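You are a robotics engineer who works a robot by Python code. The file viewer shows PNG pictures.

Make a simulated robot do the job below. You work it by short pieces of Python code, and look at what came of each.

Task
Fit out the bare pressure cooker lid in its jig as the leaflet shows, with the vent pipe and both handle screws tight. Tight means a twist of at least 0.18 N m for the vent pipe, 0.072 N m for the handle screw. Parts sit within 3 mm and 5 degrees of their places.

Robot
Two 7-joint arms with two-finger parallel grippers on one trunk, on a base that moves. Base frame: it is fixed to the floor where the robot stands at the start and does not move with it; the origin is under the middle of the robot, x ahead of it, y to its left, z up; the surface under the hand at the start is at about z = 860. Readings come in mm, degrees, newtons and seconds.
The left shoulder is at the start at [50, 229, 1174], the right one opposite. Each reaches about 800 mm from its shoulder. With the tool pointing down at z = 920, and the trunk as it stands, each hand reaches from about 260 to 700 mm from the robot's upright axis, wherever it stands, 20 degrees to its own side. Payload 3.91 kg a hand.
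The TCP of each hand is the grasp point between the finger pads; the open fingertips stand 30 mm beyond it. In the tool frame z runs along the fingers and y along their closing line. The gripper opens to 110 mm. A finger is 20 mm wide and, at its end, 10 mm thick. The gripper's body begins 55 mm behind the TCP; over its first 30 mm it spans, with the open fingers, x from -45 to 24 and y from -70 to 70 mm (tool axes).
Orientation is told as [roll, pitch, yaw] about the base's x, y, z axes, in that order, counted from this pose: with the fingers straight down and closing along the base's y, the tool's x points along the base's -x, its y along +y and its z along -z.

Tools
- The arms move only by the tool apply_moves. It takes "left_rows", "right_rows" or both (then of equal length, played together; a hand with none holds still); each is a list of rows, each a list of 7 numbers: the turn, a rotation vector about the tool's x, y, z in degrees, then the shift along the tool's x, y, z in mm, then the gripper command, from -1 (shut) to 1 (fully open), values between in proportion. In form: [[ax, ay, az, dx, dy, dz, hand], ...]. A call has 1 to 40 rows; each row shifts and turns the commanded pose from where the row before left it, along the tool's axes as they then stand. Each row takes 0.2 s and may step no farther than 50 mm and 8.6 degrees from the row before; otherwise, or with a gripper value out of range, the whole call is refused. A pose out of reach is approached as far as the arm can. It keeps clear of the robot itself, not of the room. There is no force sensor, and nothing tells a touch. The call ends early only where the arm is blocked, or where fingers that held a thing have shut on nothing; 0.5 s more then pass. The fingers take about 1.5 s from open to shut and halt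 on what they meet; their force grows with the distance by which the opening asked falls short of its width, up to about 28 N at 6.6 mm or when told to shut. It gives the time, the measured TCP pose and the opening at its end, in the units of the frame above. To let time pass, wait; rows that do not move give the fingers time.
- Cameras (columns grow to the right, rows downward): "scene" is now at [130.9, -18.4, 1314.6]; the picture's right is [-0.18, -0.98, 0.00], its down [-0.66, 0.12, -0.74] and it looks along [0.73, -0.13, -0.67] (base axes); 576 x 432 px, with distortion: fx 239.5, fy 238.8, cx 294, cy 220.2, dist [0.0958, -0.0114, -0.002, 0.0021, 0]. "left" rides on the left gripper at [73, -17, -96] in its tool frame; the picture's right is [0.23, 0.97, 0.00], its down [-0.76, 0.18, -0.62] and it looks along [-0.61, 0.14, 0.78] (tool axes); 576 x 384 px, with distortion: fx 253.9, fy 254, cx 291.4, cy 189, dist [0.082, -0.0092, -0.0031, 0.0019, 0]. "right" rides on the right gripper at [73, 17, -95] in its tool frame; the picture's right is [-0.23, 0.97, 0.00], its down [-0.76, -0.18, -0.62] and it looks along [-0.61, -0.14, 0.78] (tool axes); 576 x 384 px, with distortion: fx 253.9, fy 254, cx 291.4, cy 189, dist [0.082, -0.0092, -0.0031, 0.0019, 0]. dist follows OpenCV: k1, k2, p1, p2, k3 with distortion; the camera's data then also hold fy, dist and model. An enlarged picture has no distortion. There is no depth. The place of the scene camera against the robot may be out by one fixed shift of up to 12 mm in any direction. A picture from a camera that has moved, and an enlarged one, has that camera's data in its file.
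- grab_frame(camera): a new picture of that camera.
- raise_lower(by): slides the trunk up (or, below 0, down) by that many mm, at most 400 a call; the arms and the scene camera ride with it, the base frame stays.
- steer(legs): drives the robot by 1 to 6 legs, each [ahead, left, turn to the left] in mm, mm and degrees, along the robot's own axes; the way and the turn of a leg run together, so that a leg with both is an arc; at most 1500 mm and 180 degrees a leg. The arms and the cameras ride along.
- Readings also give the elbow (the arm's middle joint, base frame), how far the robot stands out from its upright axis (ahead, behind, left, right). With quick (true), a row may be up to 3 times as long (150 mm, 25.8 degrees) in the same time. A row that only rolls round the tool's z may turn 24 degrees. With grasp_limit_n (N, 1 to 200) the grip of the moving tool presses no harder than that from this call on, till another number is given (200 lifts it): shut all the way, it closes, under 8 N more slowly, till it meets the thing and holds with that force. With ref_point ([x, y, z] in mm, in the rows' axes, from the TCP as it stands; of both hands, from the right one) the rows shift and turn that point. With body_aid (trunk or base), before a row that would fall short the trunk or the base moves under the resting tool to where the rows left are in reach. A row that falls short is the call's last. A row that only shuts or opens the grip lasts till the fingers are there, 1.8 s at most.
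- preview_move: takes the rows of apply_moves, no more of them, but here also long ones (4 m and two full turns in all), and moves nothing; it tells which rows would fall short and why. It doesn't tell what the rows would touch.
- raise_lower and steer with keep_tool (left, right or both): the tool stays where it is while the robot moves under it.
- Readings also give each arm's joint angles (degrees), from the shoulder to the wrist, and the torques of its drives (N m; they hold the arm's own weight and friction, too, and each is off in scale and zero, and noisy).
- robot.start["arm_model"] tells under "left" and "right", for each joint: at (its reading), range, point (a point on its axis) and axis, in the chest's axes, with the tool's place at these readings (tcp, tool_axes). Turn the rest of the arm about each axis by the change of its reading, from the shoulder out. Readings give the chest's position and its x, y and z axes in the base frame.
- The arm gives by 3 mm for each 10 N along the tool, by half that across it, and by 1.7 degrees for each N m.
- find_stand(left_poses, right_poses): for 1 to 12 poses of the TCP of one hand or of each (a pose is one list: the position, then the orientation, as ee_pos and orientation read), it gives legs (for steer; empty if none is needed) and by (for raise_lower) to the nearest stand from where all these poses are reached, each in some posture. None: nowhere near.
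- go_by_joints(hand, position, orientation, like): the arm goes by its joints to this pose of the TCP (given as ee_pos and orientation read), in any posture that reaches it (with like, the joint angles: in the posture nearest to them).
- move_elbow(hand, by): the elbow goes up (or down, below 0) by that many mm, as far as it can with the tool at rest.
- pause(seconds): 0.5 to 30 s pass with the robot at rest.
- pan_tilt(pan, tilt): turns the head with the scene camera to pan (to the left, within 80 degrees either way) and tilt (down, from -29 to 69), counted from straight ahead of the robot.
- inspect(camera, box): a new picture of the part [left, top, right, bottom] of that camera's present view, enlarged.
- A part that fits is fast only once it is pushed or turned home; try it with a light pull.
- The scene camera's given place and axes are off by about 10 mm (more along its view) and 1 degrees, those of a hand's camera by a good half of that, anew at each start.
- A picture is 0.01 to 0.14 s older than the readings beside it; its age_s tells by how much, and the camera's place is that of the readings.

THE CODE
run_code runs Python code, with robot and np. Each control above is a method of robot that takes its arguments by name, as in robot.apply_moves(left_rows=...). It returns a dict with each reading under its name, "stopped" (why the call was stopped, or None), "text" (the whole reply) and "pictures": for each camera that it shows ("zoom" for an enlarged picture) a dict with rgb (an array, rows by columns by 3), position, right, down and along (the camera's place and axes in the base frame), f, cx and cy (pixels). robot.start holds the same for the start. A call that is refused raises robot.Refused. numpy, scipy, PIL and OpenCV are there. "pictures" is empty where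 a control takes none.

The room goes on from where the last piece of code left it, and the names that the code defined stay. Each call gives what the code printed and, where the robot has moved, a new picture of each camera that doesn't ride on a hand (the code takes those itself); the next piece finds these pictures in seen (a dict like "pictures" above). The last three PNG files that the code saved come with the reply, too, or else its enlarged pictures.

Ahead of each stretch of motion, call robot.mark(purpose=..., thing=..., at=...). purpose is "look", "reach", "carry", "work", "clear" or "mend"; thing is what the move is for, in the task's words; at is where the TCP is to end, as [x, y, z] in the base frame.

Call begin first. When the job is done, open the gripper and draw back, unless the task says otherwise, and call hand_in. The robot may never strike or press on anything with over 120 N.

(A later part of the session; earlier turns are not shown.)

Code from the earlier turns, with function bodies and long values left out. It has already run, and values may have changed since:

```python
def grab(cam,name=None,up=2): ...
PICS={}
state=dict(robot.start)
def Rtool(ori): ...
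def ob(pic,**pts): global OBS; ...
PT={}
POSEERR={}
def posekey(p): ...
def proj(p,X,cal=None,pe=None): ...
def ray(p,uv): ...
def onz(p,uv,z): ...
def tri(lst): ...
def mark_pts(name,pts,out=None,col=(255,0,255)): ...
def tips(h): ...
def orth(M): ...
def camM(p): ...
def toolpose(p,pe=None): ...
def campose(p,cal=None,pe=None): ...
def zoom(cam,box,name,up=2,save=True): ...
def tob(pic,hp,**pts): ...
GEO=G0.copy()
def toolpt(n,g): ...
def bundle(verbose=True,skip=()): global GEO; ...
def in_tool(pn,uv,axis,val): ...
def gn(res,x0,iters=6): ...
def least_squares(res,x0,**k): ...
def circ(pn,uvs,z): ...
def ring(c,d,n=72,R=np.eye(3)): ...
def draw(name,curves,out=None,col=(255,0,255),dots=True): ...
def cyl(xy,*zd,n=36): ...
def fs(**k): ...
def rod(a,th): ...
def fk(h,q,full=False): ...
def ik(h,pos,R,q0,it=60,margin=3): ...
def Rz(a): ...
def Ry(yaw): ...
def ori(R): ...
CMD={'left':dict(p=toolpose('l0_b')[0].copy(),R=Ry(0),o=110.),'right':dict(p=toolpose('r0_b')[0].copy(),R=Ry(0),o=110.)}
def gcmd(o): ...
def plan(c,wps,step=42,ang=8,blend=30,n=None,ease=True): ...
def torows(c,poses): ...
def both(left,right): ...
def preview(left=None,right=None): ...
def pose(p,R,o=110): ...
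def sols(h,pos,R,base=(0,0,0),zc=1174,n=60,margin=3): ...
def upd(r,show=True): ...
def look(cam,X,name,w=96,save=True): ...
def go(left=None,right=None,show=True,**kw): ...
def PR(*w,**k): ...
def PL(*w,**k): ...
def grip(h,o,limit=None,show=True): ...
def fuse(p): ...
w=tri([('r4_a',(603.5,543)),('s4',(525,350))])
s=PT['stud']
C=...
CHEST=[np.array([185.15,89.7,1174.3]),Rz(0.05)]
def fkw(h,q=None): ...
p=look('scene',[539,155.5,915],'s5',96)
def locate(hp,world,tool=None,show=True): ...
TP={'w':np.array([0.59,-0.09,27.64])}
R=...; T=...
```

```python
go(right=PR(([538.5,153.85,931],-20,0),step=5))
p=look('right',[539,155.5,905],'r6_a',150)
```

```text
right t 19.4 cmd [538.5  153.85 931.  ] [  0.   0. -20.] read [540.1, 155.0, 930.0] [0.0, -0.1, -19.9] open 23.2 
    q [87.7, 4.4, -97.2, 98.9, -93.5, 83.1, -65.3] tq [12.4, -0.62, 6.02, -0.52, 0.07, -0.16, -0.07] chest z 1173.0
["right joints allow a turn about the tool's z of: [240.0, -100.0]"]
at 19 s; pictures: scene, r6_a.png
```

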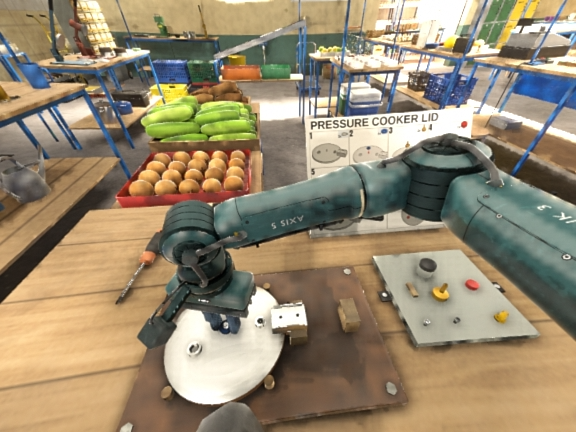

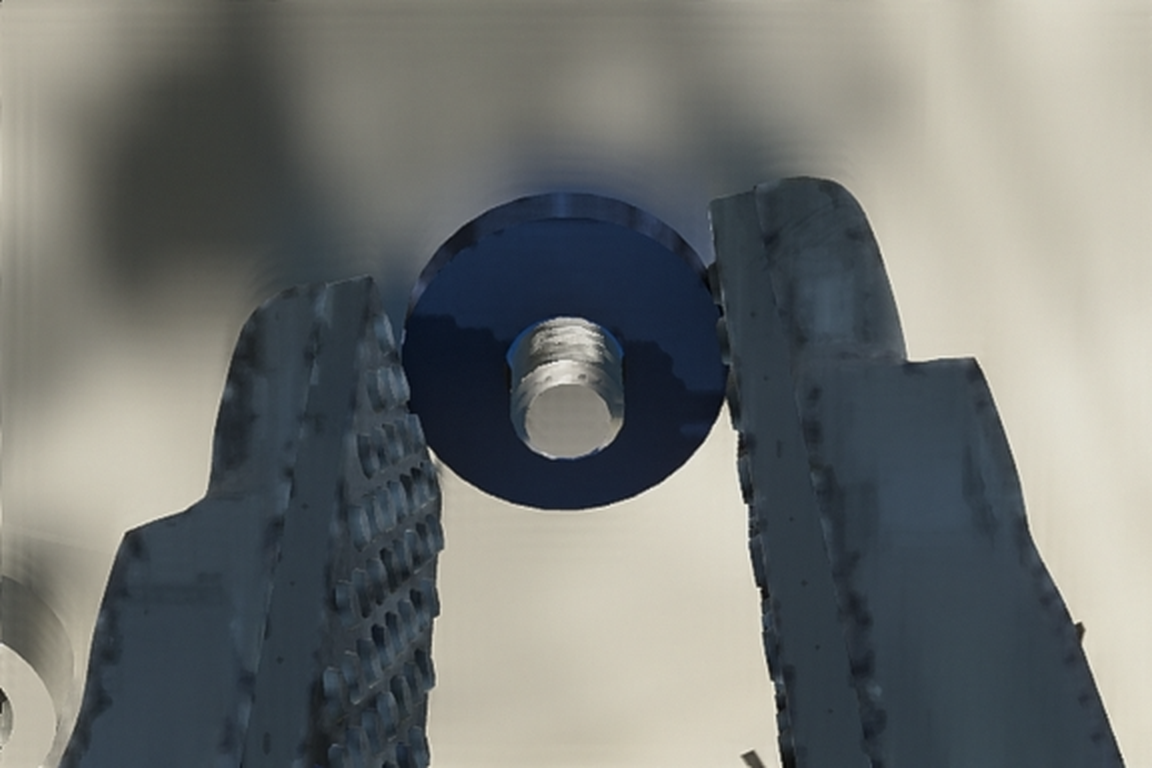

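```python
robot.mark(purpose='clear',thing='blue washer',at=[538.5,153.85,965])
grip('right',42,show=False)
v=PT['vent']; print(v)
robot.mark(purpose='reach',thing='vent pipe',at=[v[0],v[1],904.5])
go(right=PR(([538.5,153.85,978],-20,42),([v[0]-.6,v[1]-.8,978],10,42),([v[0]-.6,v[1]-.8,921],10,42),blend=22))
p=look('right',[v[0],v[1],890],'r7',190)
p=look('scene',[v[0]-10,v[1]-20,885],'s7',130)
p=look('scene',[539,155.5,905],'s7b',96)
s=PT['stud']; draw('s7b',cyl(s,(s[2],6),(s[2]-8,24.3),(s[2]-12,24.3)))
```

```text
["right joints allow a turn about the tool's z of: [240.0, -100.0]"]
[ 549.68 -259.16  911.18]
right t 23.4 cmd [ 549.08 -259.96  921.  ] [ 0.  0. 10.] read [547.6, -263.1, 919.4] [0.0, 0.1, 9.9] open 42.2 
    q [86.7, 79.1, -98.7, 119.1, -96.2, 79.9, -149.4] tq [7.54, 0.54, 5.38, 0.09, 0.09, -0.1, -0.02] chest z 1173.3
["right joints allow a turn about the tool's z of: [320.0, -20.0]"]
at 23 s; pictures: scene, r7.png, s7.png, s7b.png
```

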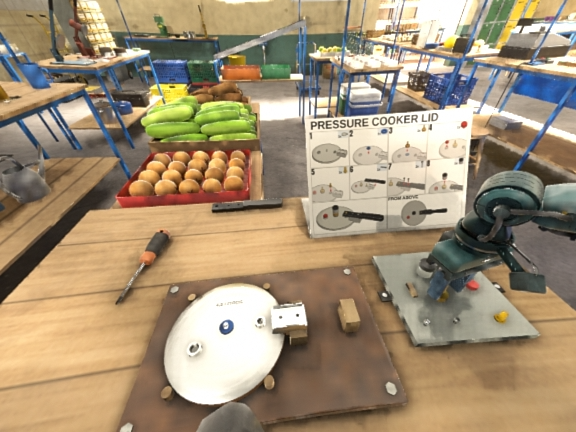

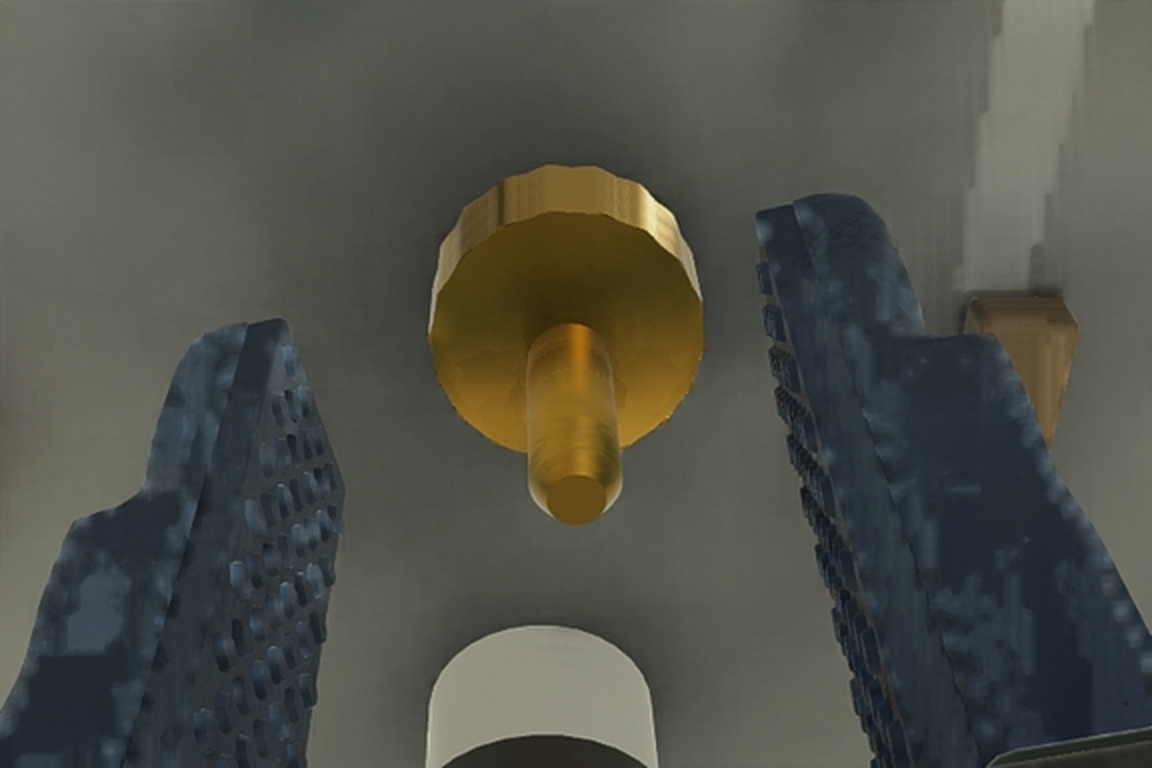

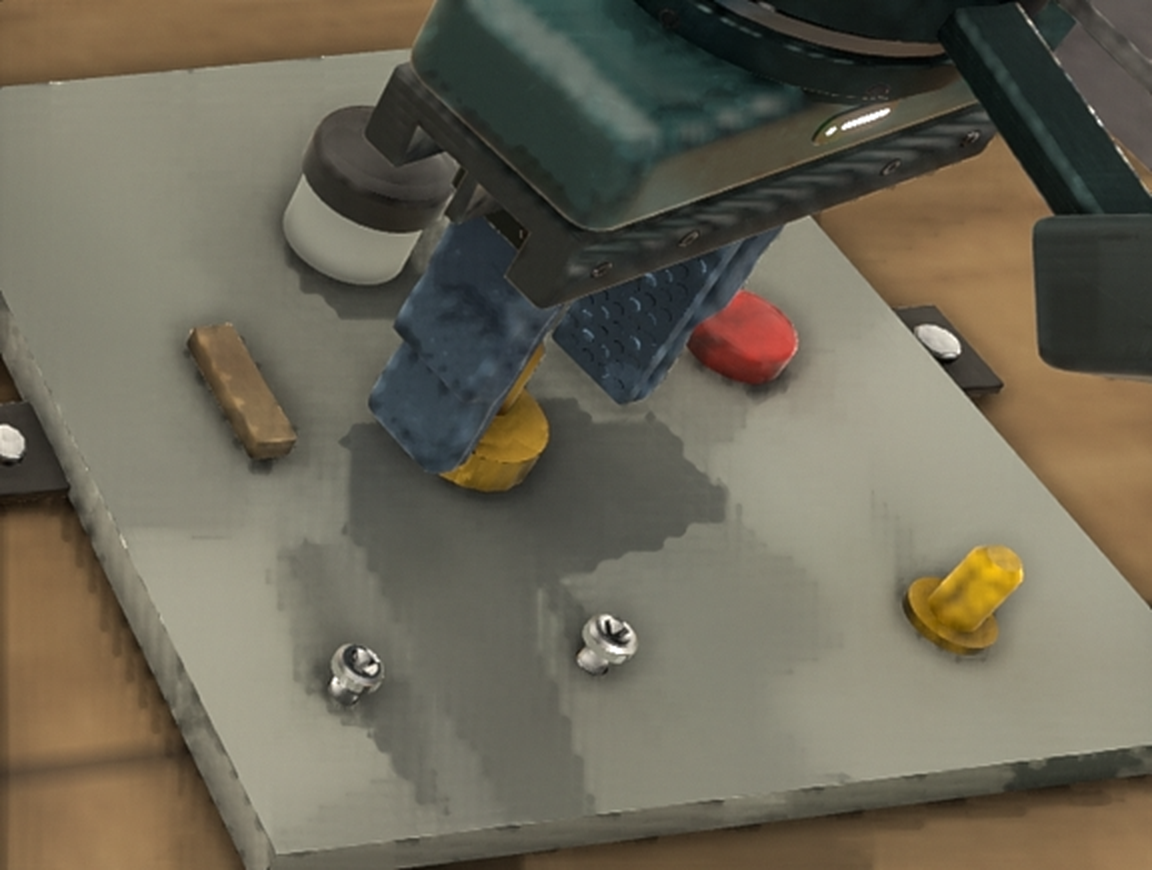

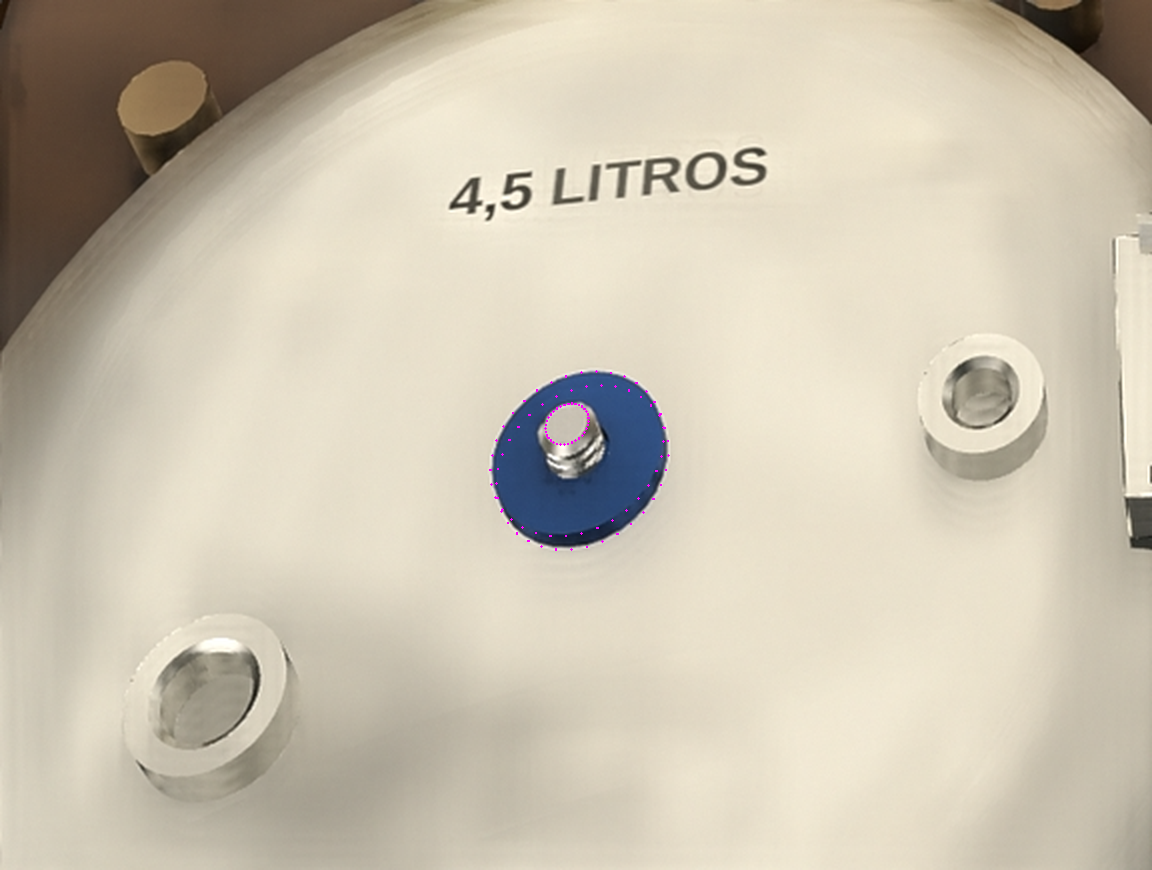

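```python
ob('r7',vent=(576,500))
ob('s7',scr1=(361,661),scr2=(615,631),tabR=(939,341),pin=(1000,559),trayNL=(275,853))
tob('s7','r7',b1=(601,271),b2=(688,238),b3=(891,166),b4=(970,139))
bundle(['vent','stud','red','pin','scr1','scr2','trayNL'])
T,R=toolpose('r7'); p=PICS['r7']; print(T,ori(R),p['tcp'],p['tc'],fkw('right')[0]-T,R.T@(PT['vent']-T),PT['vent']-T)
v=PT['vent']; draw('r7',cyl(v,(v[2],4.8),(v[2]-3,8),(v[2]-26,8),(v[2]-26,26.4),(872,26.4)))
```

```text
scene [ 0.91 10.86  0.37 -0.43 -0.58  0.12] +- [0.45 0.57 0.5  0.08 0.06 0.05]
left [-2.35  4.73 -9.46  0.3  -0.02 -0.17] +- [0.22 0.26 0.37 0.08 0.07 0.05]
right [-2.18  7.   -1.83 -0.68 -0.31  0.18] +- [0.21 0.26 0.36 0.08 0.07 0.05]
pin [ 492.37 -332.79  895.44] +- [0.35 0.36 0.55]
red [ 561.67 -336.2   881.52] +- [0.35 0.33 0.59]
scr1 [ 499.78 -198.02  884.24] +- [0.45 0.43 0.74]
scr2 [ 496.48 -252.72  884.63] +- [0.32 0.3  0.52]
stud [538.74 155.15 910.53] +- [0.38 0.28 0.56]
trayNL [ 471.36 -166.54  871.94] +- [0.38 0.35 0.69]
vent [ 549.62 -259.42  911.26] +- [0.33 0.27 0.49]
cost 63.9 212 geo [  9.88  55.87  30.03  23.33  46.01  25.25 -63.72   0.02]
  big r0_f* tMP [-1.03 -3.91]
[ 548.01 -262.37  919.96] [0.05 0.14 9.91] [ 547.6 -263.1  919.4] [ 547.57 -263.02  920.94] [1.61 0.23 1.95] [-2.11  2.62  8.7 ] [ 1.61  2.95 -8.7 ]
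at 23 s; pictures: r7.png
```

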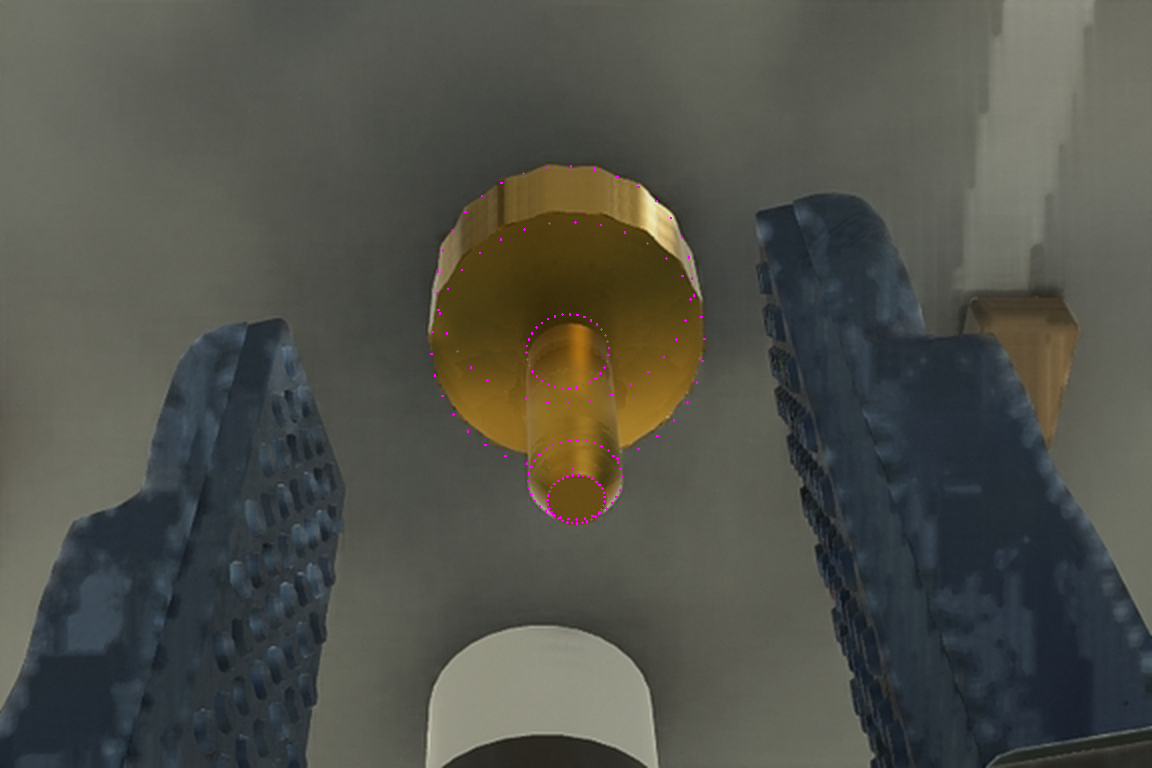

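```python
def rel(h,d,R=None,o=None,**k): return plan(CMD[h],[(CMD[h]['p']+np.array(d,float),R,o)],**k)
def tcyl(pn,off,*zd,n=36):
    T,R=toolpose(pn); return [ring(T+R@np.array([off[0],off[1],z]),d,n,R) for z,d in zd]
go(right=rel('right',[1.5,2.75,-16],o=36,step=8))
p=look('right',[v[0],v[1],892],'r8',170)
T,R=toolpose('r8'); print(T,fkw('right')[0]-[1.6,.25,1.95])
draw('r8',tcyl('r8',(0,0),(-6.8,4.8),(21.5,26.4),(32.5,26.4)))
```

```text
right t 24.7 cmd [ 550.58 -257.21  905.  ] [ 0.  0. 10.] read [549.7, -258.3, 904.7] [0.0, 0.0, 9.9] open 36.7 
    q [84.8, 77.6, -99.6, 118.2, -97.9, 77.6, -148.5] tq [7.38, 0.04, 5.1, -0.26, 0.04, -0.14, -0.04] chest z 1173.3
["right joints allow a turn about the tool's z of: [320.0, -20.0]"]
[ 550.21 -257.45  905.03] [ 550.81 -258.03  904.24]
at 25 s; pictures: scene, r8.png
```

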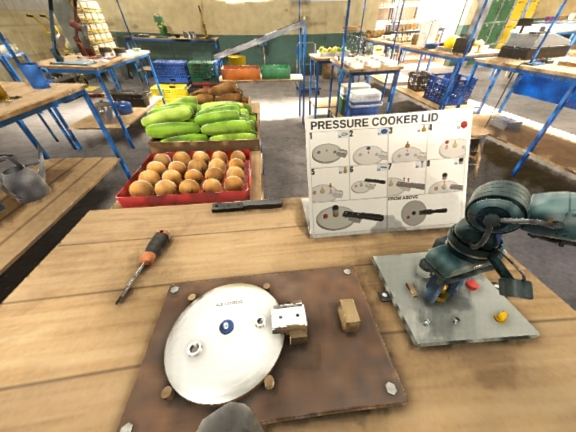

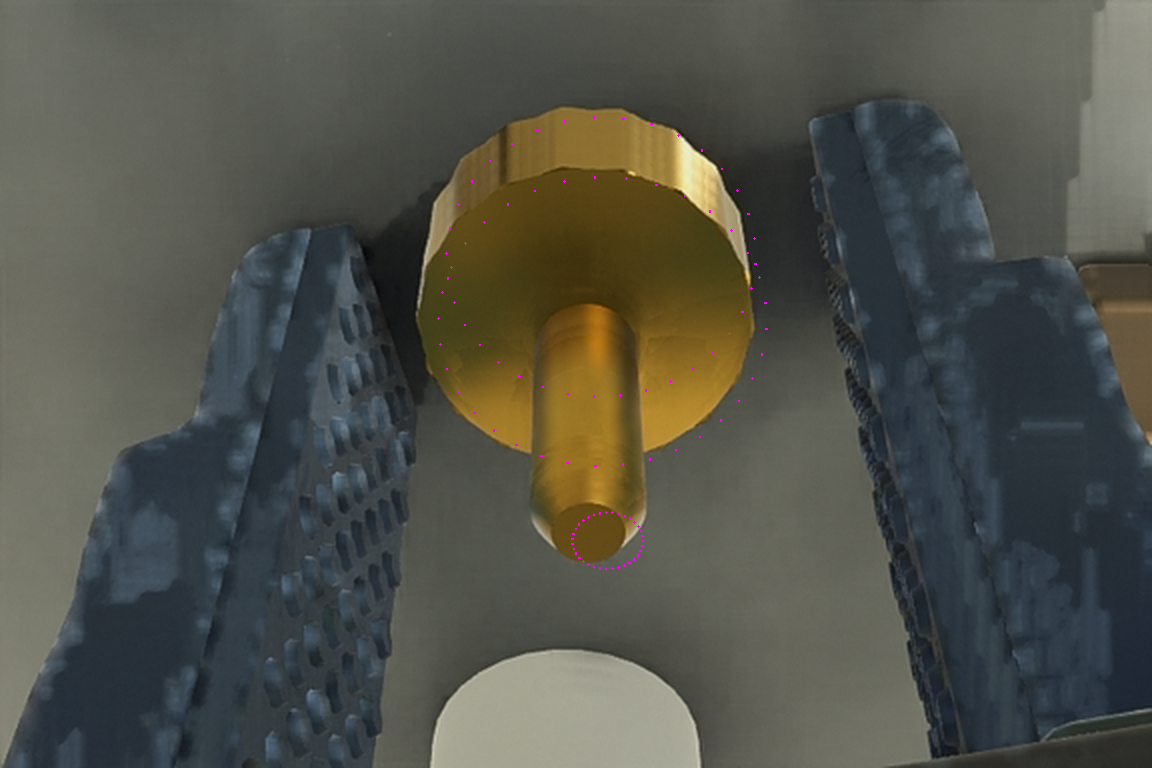

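```python
e=in_tool('r8',(588,533),2,-6.8); print(e)
d=CMD['right']['R']@np.array([e[0],e[1],0])*.8
ps=rel('right',d)
go(right=ps+[ps[-1],dict(ps[-1],o=0)],grasp_limit_n=16)
p=look('right',[v[0],v[1],892],'r9',170)
T,R=toolpose('r9'); print(T,fkw('right')[0]-[1.6,.25,1.95])
draw('r9',tcyl('r9',(0,0),(-6.8,4.8),(21.5,26.4),(32.5,26.4)))
```

```text
[ 0.98 -1.16 -6.8 ]
right t 26.0 cmd [ 549.97 -258.26  905.  ] [ 0.  0. 10.] read [551.6, -258.2, 904.7] [0.0, 0.0, 9.9] open 25.6 
    q [84.9, 77.7, -99.5, 118.2, -97.8, 77.8, -148.5] tq [8.02, 0.24, 5.48, -0.17, 0.16, -0.07, -0.05] chest z 1173.3
["right joints allow a turn about the tool's z of: [320.0, -20.0]"]
[ 550.53 -258.17  905.18] [ 550.82 -258.73  905.31]
at 26 s; pictures: scene, r9.png
```

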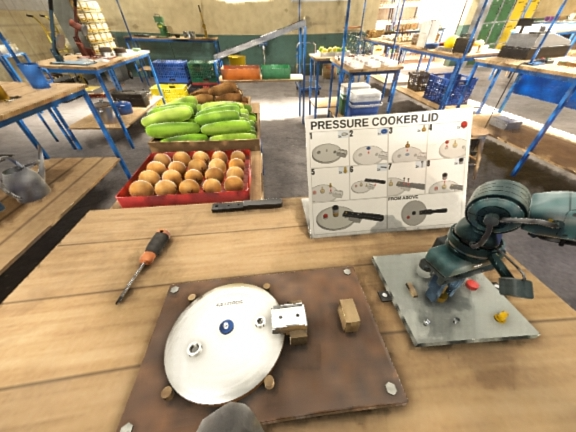

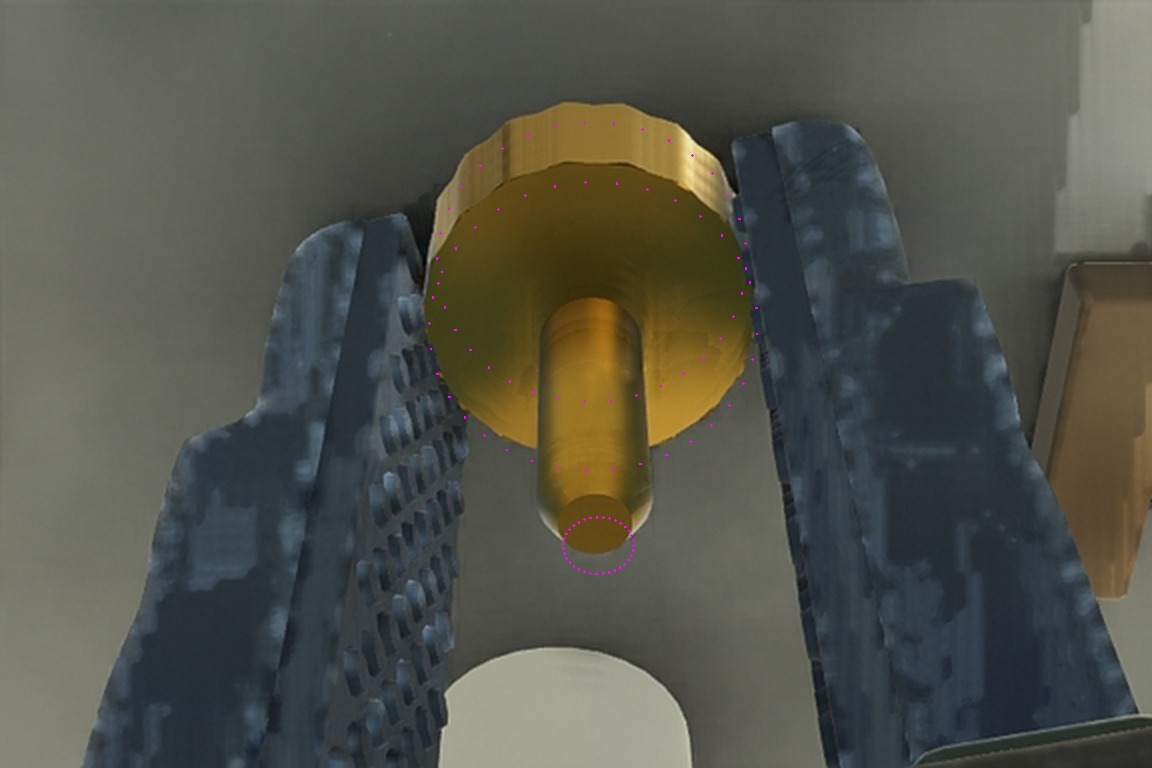

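```python
s=PT['stud']; off=np.array([1.25,0,0])
tg=s-Ry(75)@off; tg[2]=949
robot.mark(purpose='carry',thing='vent pipe',at=[tg[0],tg[1],942])
c=CMD['right']['p']
ps=PR(([c[0],c[1],975],10,0),([tg[0]-.5,tg[1]-1,975],75,0),([tg[0]-.5,tg[1]-1,957],75,0),blend=18)
ps+=plan(ps[-1],[([tg[0]-.4,tg[1]-.7,949],)],step=5)
go(right=ps)
p=look('right',[s[0],s[1]-8,915],'r10',420)
p=look('scene',[s[0],s[1]-15,925],'s10',120)
T,R=toolpose('r10'); print(T,fkw('right')[0]-[1.4,.4,2.2])
draw('s10',tcyl('r10',off,(-6,4.8),(22.2,26.4),(33.2,26.4)))
```

```text
right t 29.5 cmd [538.66 155.66 949.  ] [ 0.  0. 75.] read [541.1, 155.6, 949.2] [-0.1, 0.1, 74.9] open 25.6 
    q [88.0, 4.4, -95.8, 98.9, -93.0, 84.5, -160.2] tq [12.75, -0.54, 6.06, -0.26, 0.06, -0.11, -0.05] chest z 1182.0
["right joints allow a turn about the tool's z of: [330.0, -10.0]"]
[539.39 155.7  949.09] [539.6  155.69 939.1 ]
at 30 s; pictures: scene, r10.png, s10.png
```

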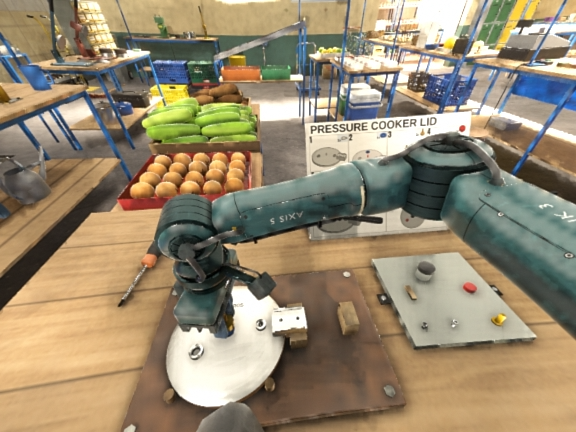

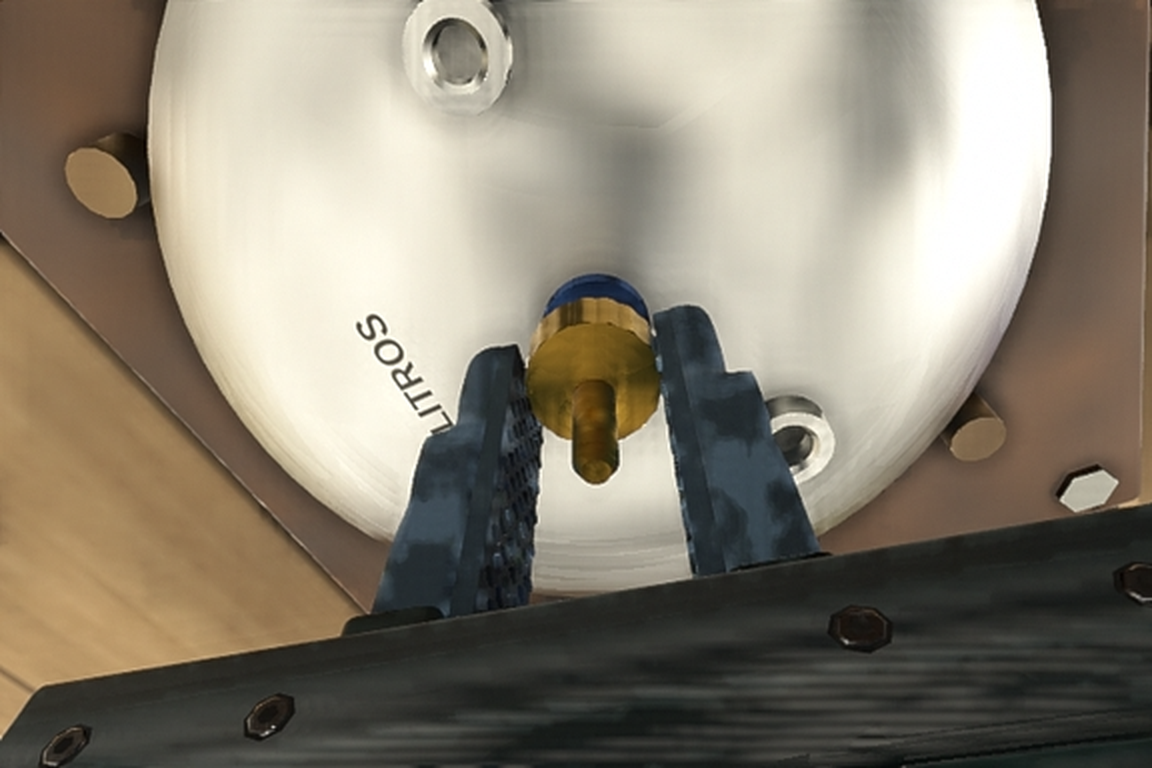

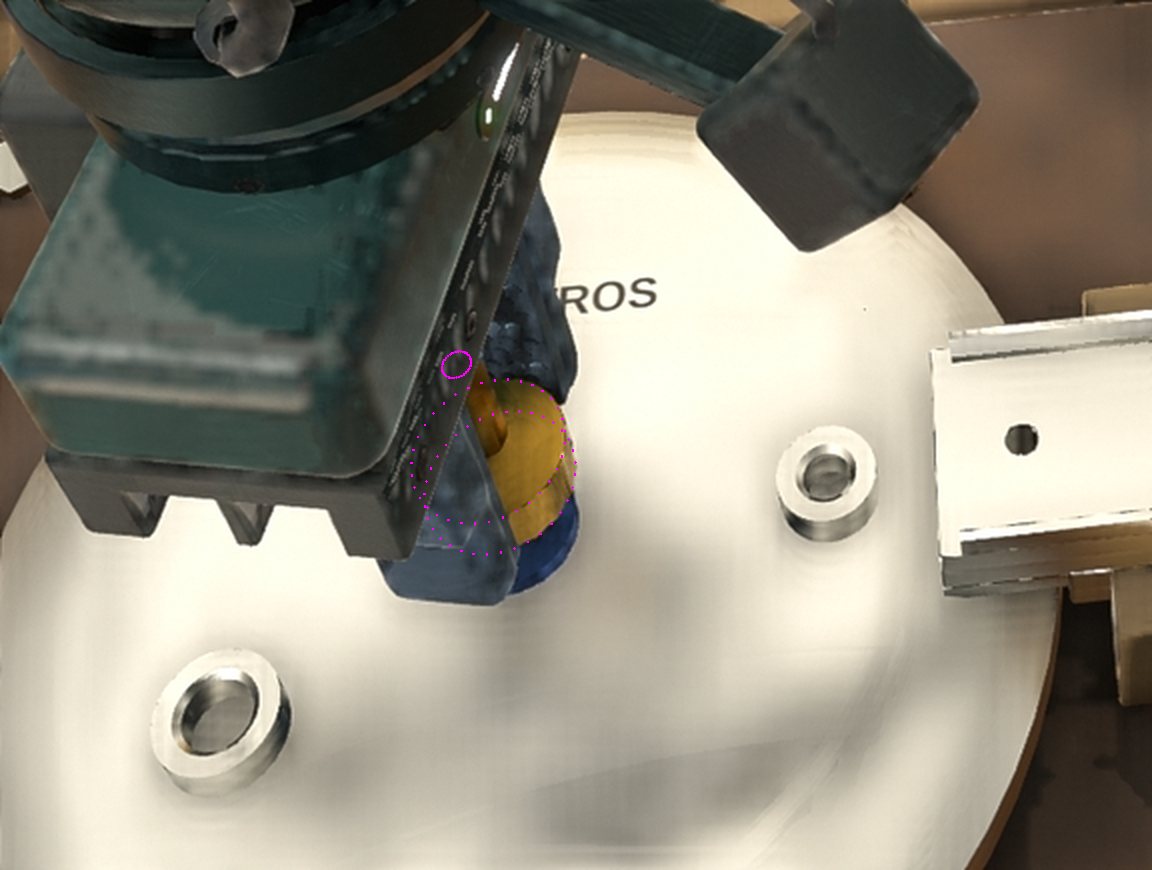

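```python
ob('r10',seatP=(454,56),pegFR=(101,183))
ob('s10',seatP=(826,471),seatR=(214,712),h1=(1021,439))
bundle(['stud','seatP'])
T,R=toolpose('r10'); print(T,ori(R),T-CMD['right']['p'],R.T@(PT['stud']-T))
p=look('right',[s[0],s[1],925],'r10b',150)
s=PT['stud']
draw('r10b',tcyl('r10',off,(-6,4.8),(22.2,26.4),(33.2,26.4))+cyl(s,(s[2]-8,24.3),(s[2]-12,24.3)))
```

```text
scene [ 0.88 11.    0.6  -0.42 -0.56  0.12] +- [0.44 0.56 0.46 0.07 0.05 0.05]
left [-2.32  4.7  -9.33  0.28 -0.04 -0.17] +- [0.21 0.25 0.34 0.07 0.06 0.05]
right [-2.15  6.96 -1.7  -0.7  -0.31  0.18] +- [0.2  0.25 0.33 0.08 0.06 0.05]
seatP [535.12  97.27 907.18] +- [0.32 0.22 0.56]
stud [538.93 155.03 910.47] +- [0.33 0.24 0.55]
cost 66.8 222 geo [  9.86  55.82  30.02  23.28  46.    25.24 -63.63   0.02]
  big r0_f* tMP [-1.08 -4.36]
[539.28 155.9  949.05] [-0.08  0.21 74.89] [0.61 0.24 0.05] [ 0.79  0.16 38.58]
at 30 s; pictures: r10b.png
```

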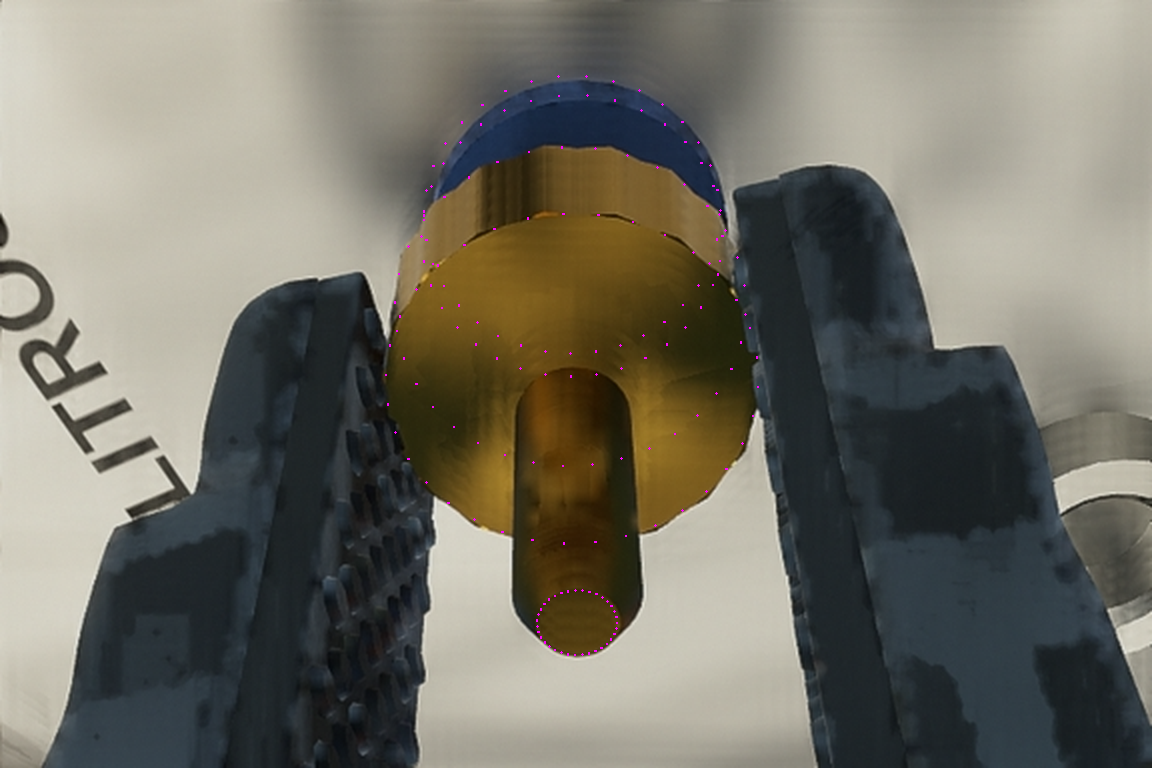

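```python
def fkc(h='right'): return fkw(h)[0]
print(fkc())
go(right=rel('right',[-.13,.45,-8.5],step=3))
print(fkc())
p=look('right',[s[0],s[1],920],'r11',150)
draw('r11',tcyl('r11',off,(-6,4.8),(22.2,26.4),(33.2,26.4))+cyl(s,(s[2]-8,24.3),(s[2]-12,24.3)))
```

```text
[541.   156.09 941.3 ]
right t 30.7 cmd [538.53 156.11 940.5 ] [ 0.  0. 75.] read [539.4, 156.4, 940.2] [-0.2, 0.1, 74.9] open 25.6 
    q [87.2, 4.1, -96.6, 98.6, -93.8, 83.9, -160.1] tq [12.59, -0.36, 6.14, -0.38, 0.09, -0.12, -0.1] chest z 1182.0
["right joints allow a turn about the tool's z of: [340.0, -10.0]"]
[539.86 156.79 932.6 ]
at 31 s; pictures: scene, r11.png
```

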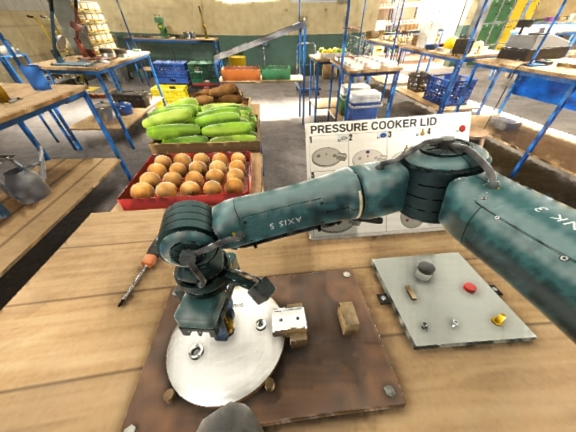

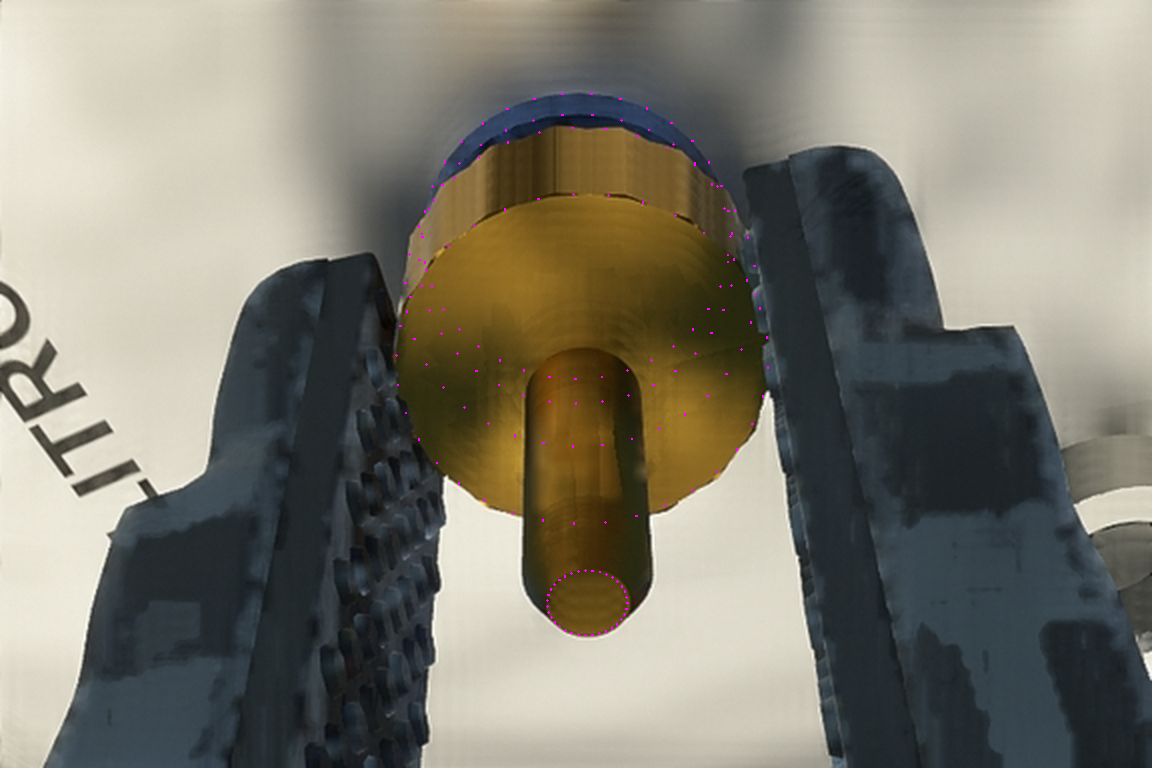

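```python
go(right=rel('right',[0,0,-2.5],step=2))
print(fkc())
```

```text
right t 31.2 cmd [538.53 156.11 938.  ] [ 0.  0. 75.] read [539.1, 155.4, 939.2] [-0.1, 0.1, 74.9] open 25.6 
    q [87.1, 4.1, -96.7, 98.7, -93.9, 83.8, -160.0] tq [11.58, -1.05, 4.92, -0.92, -0.1, -0.34, -0.1] chest z 1182.1
["right joints allow a turn about the tool's z of: [340.0, -10.0]"]
[539.12 156.77 931.54]
at 31 s; pictures: scene
```

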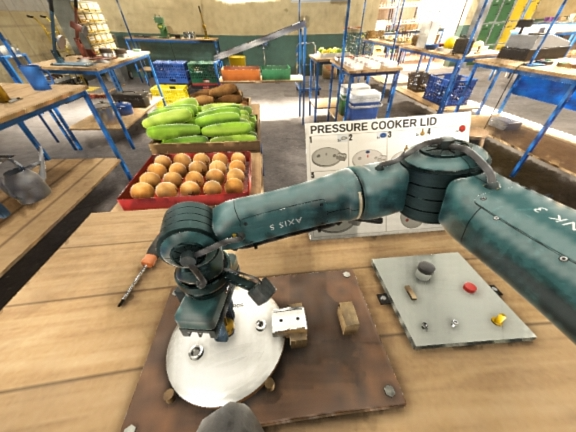

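```python
def turn(h,deg,dz=0,off=(0,0,0),rate=15,o=None,dxy=(0,0)):
    """clockwise seen from above for deg>0, about the upright through the tool point off"""
    c=CMD[h]; ax=c['p']+c['R']@np.array(off,float)
    n=int(np.ceil(abs(deg)/rate))
    w=np.ones(n) if n<3 else np.r_[.5,np.ones(n-1),.5]
    out=[]
    for f in np.cumsum(w)/w.sum():
        R=Rz(-deg*f)@c['R']; out.append(dict(p=ax-R@np.array(off,float)+np.array([dxy[0],dxy[1],dz])*f,R=R,o=c['o'] if o is None else o))
    return out
robot.mark(purpose='work',thing='vent pipe',at=[539,155,936])
go(right=turn('right',165,-.8,off))
print(fkc())
p=look('right',[s[0],s[1],920],'r12',150)
draw('r12',tcyl('r12',off,(-6,4.8),(22.2,26.4),(33.2,26.4))+cyl(s,(s[2]-8,24.3),(s[2]-12,24.3)))
p=zoom('right',[0,0,576,384],'r12all',up=1)
```

```text
right t 34.1 cmd [538.21 153.65 937.2 ] [  0.   0. -90.] read [538.2, 154.3, 938.9] [-0.2, 0.0, -90.3] open 25.6 
    q [82.6, 4.9, -92.4, 98.9, -97.7, 88.2, 4.6] tq [10.77, -1.67, 5.32, -0.59, -0.12, -0.84, 0.01] chest z 1182.0
["right joints allow a turn about the tool's z of: [170.0, -170.0]"]
[540.16 154.88 931.14]
at 34 s; pictures: scene, r12.png, r12all.png
```

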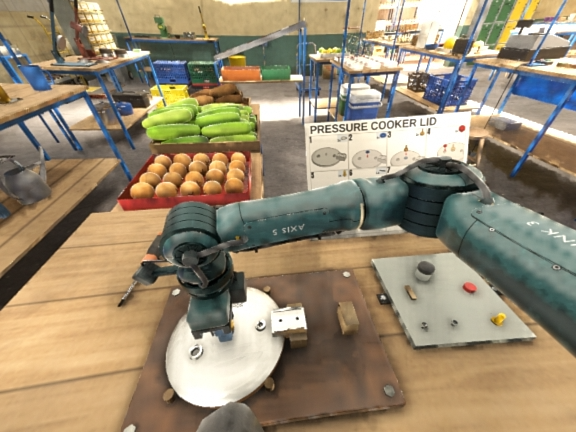

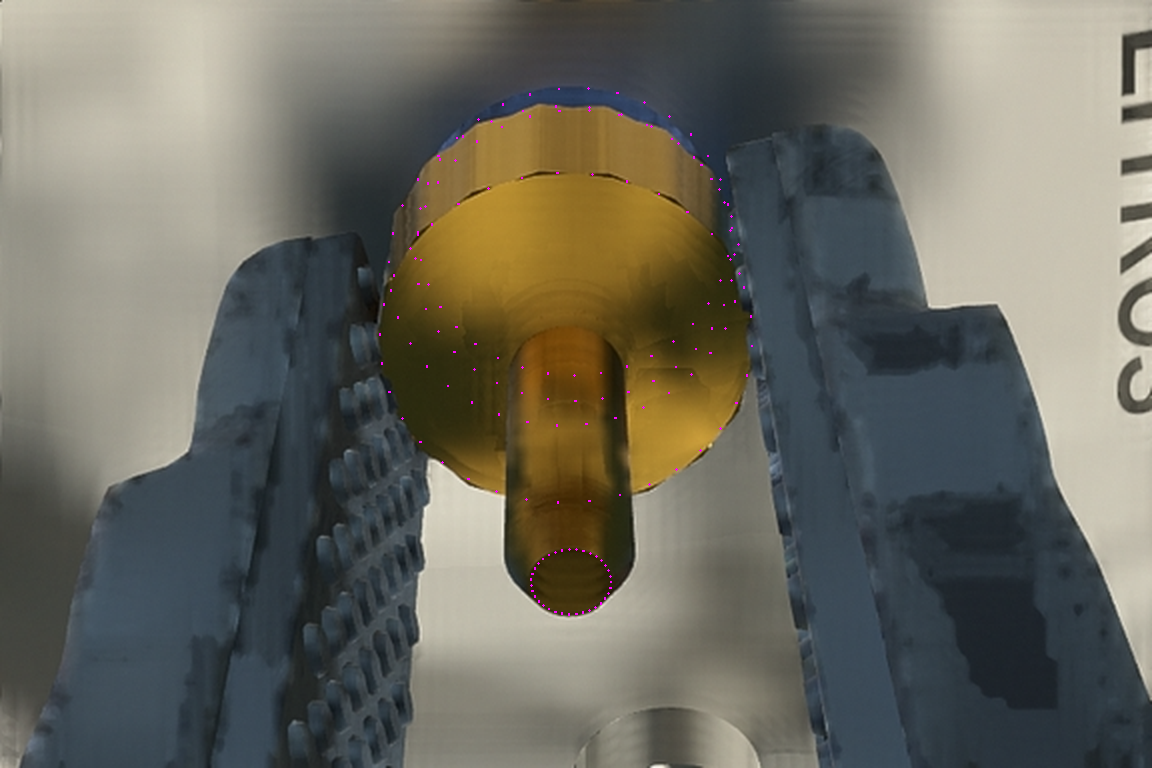

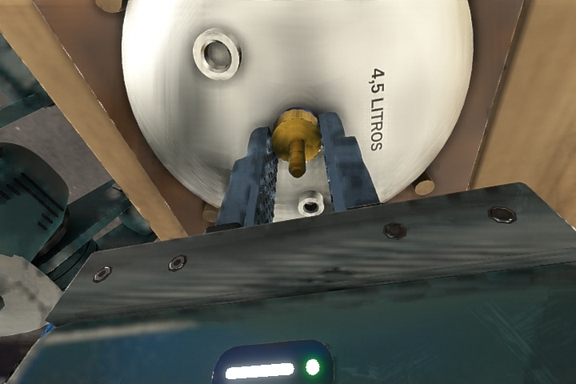

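```python
go(right=turn('right',160,-.3,off,rate=20,dxy=(.3,.45)))
print(fkc())
p=look('right',[s[0],s[1],920],'r13',150)
draw('r13',tcyl('r13',off,(-6,4.8),(22.2,26.4),(33.2,26.4))+cyl(s,(s[2]-8,24.3),(s[2]-12,24.3)))
p=zoom('right',[0,0,576,384],'r13all',up=2)
```

```text
right t 36.2 cmd [538.08 156.52 936.9 ] [  0.   0. 110.] read [537.1, 156.9, 937.5] [0.0, 0.2, 110.0] open 25.6 
    q [74.3, 4.3, -84.6, 98.6, -105.0, 96.4, 162.7] tq [11.87, -1.08, 5.51, -0.21, -0.41, 0.03, -0.04] chest z 1182.0
["right joints allow a turn about the tool's z of: [10.0, -330.0]"]
[539.92 156.79 929.9 ]
at 36 s; pictures: scene, r13.png, r13all.png
```

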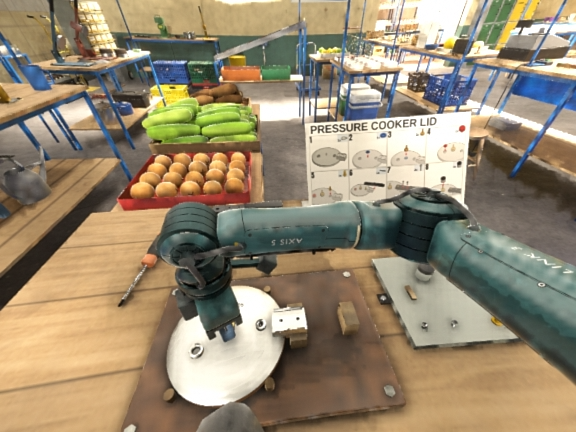

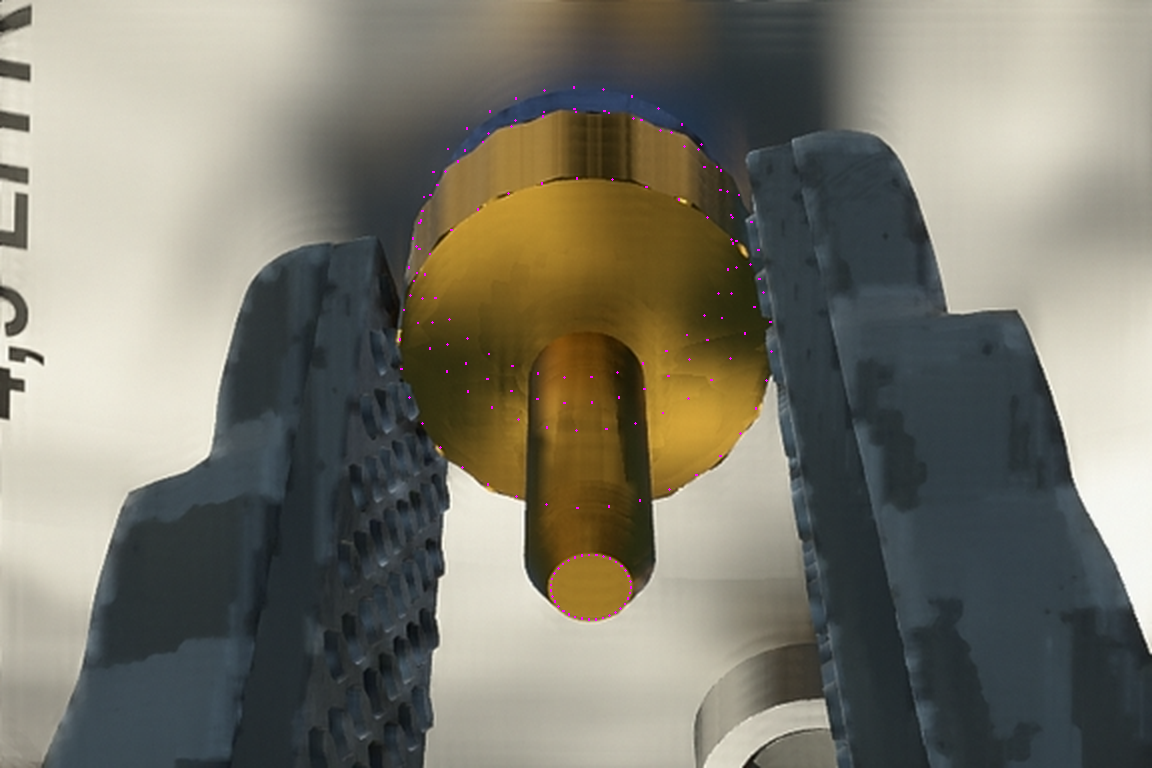

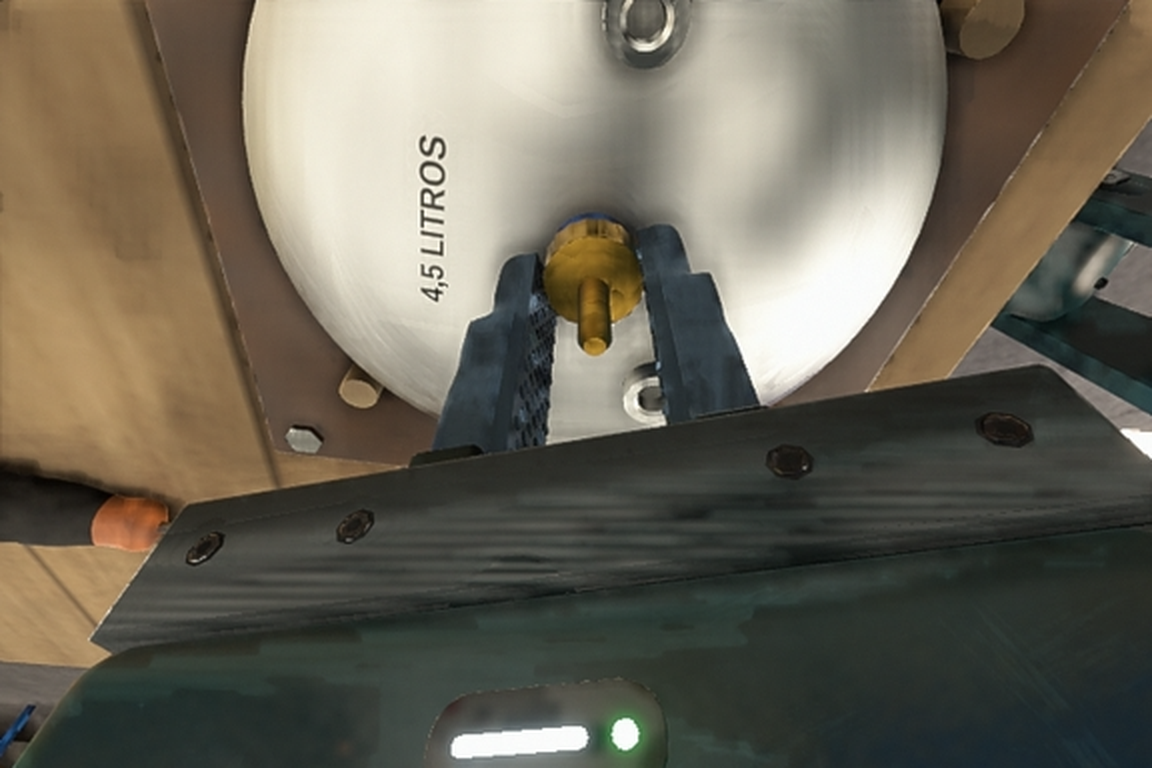

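```python
grip('right',34,show=False)
c=CMD['right']['p']
go(right=turn('right',-320,.4,rate=23,dxy=(538.6-c[0],155.1-c[1])))
print(fkc())
grip('right',0)
print(fkc())
p=look('right',[s[0],s[1],920],'r14',150)
draw('r14',tcyl('r14',(0,0),(-6,4.8),(22.2,26.4),(33.2,26.4)))
```

```text
["right joints allow a turn about the tool's z of: [10.0, -330.0]"]
right t 40.1 cmd [538.6 155.1 937.3] [ 0.  0. 70.] read [538.8, 155.5, 937.4] [0.0, -0.1, 70.2] open 33.5 
    q [87.3, 4.4, -97.3, 99.0, -93.9, 82.9, -155.2] tq [13.12, -0.31, 5.86, -0.13, 0.13, -0.14, -0.09] chest z 1182.0
["right joints allow a turn about the tool's z of: [330.0, -10.0]"]
[539.23 155.74 929.31]
right t 41.2 cmd [538.6 155.1 937.3] [ 0.  0. 70.] read [539.4, 155.3, 937.3] [0.0, -0.1, 70.3] open 25.7 
    q [87.3, 4.5, -97.3, 98.9, -93.9, 82.9, -155.5] tq [12.74, -0.64, 5.89, -0.22, 0.12, -0.07, -0.08] chest z 1182.0
["right joints allow a turn about the tool's z of: [330.0, -10.0]"]
[540.31 155.17 929.25]
at 41 s; pictures: scene, r14.png
```

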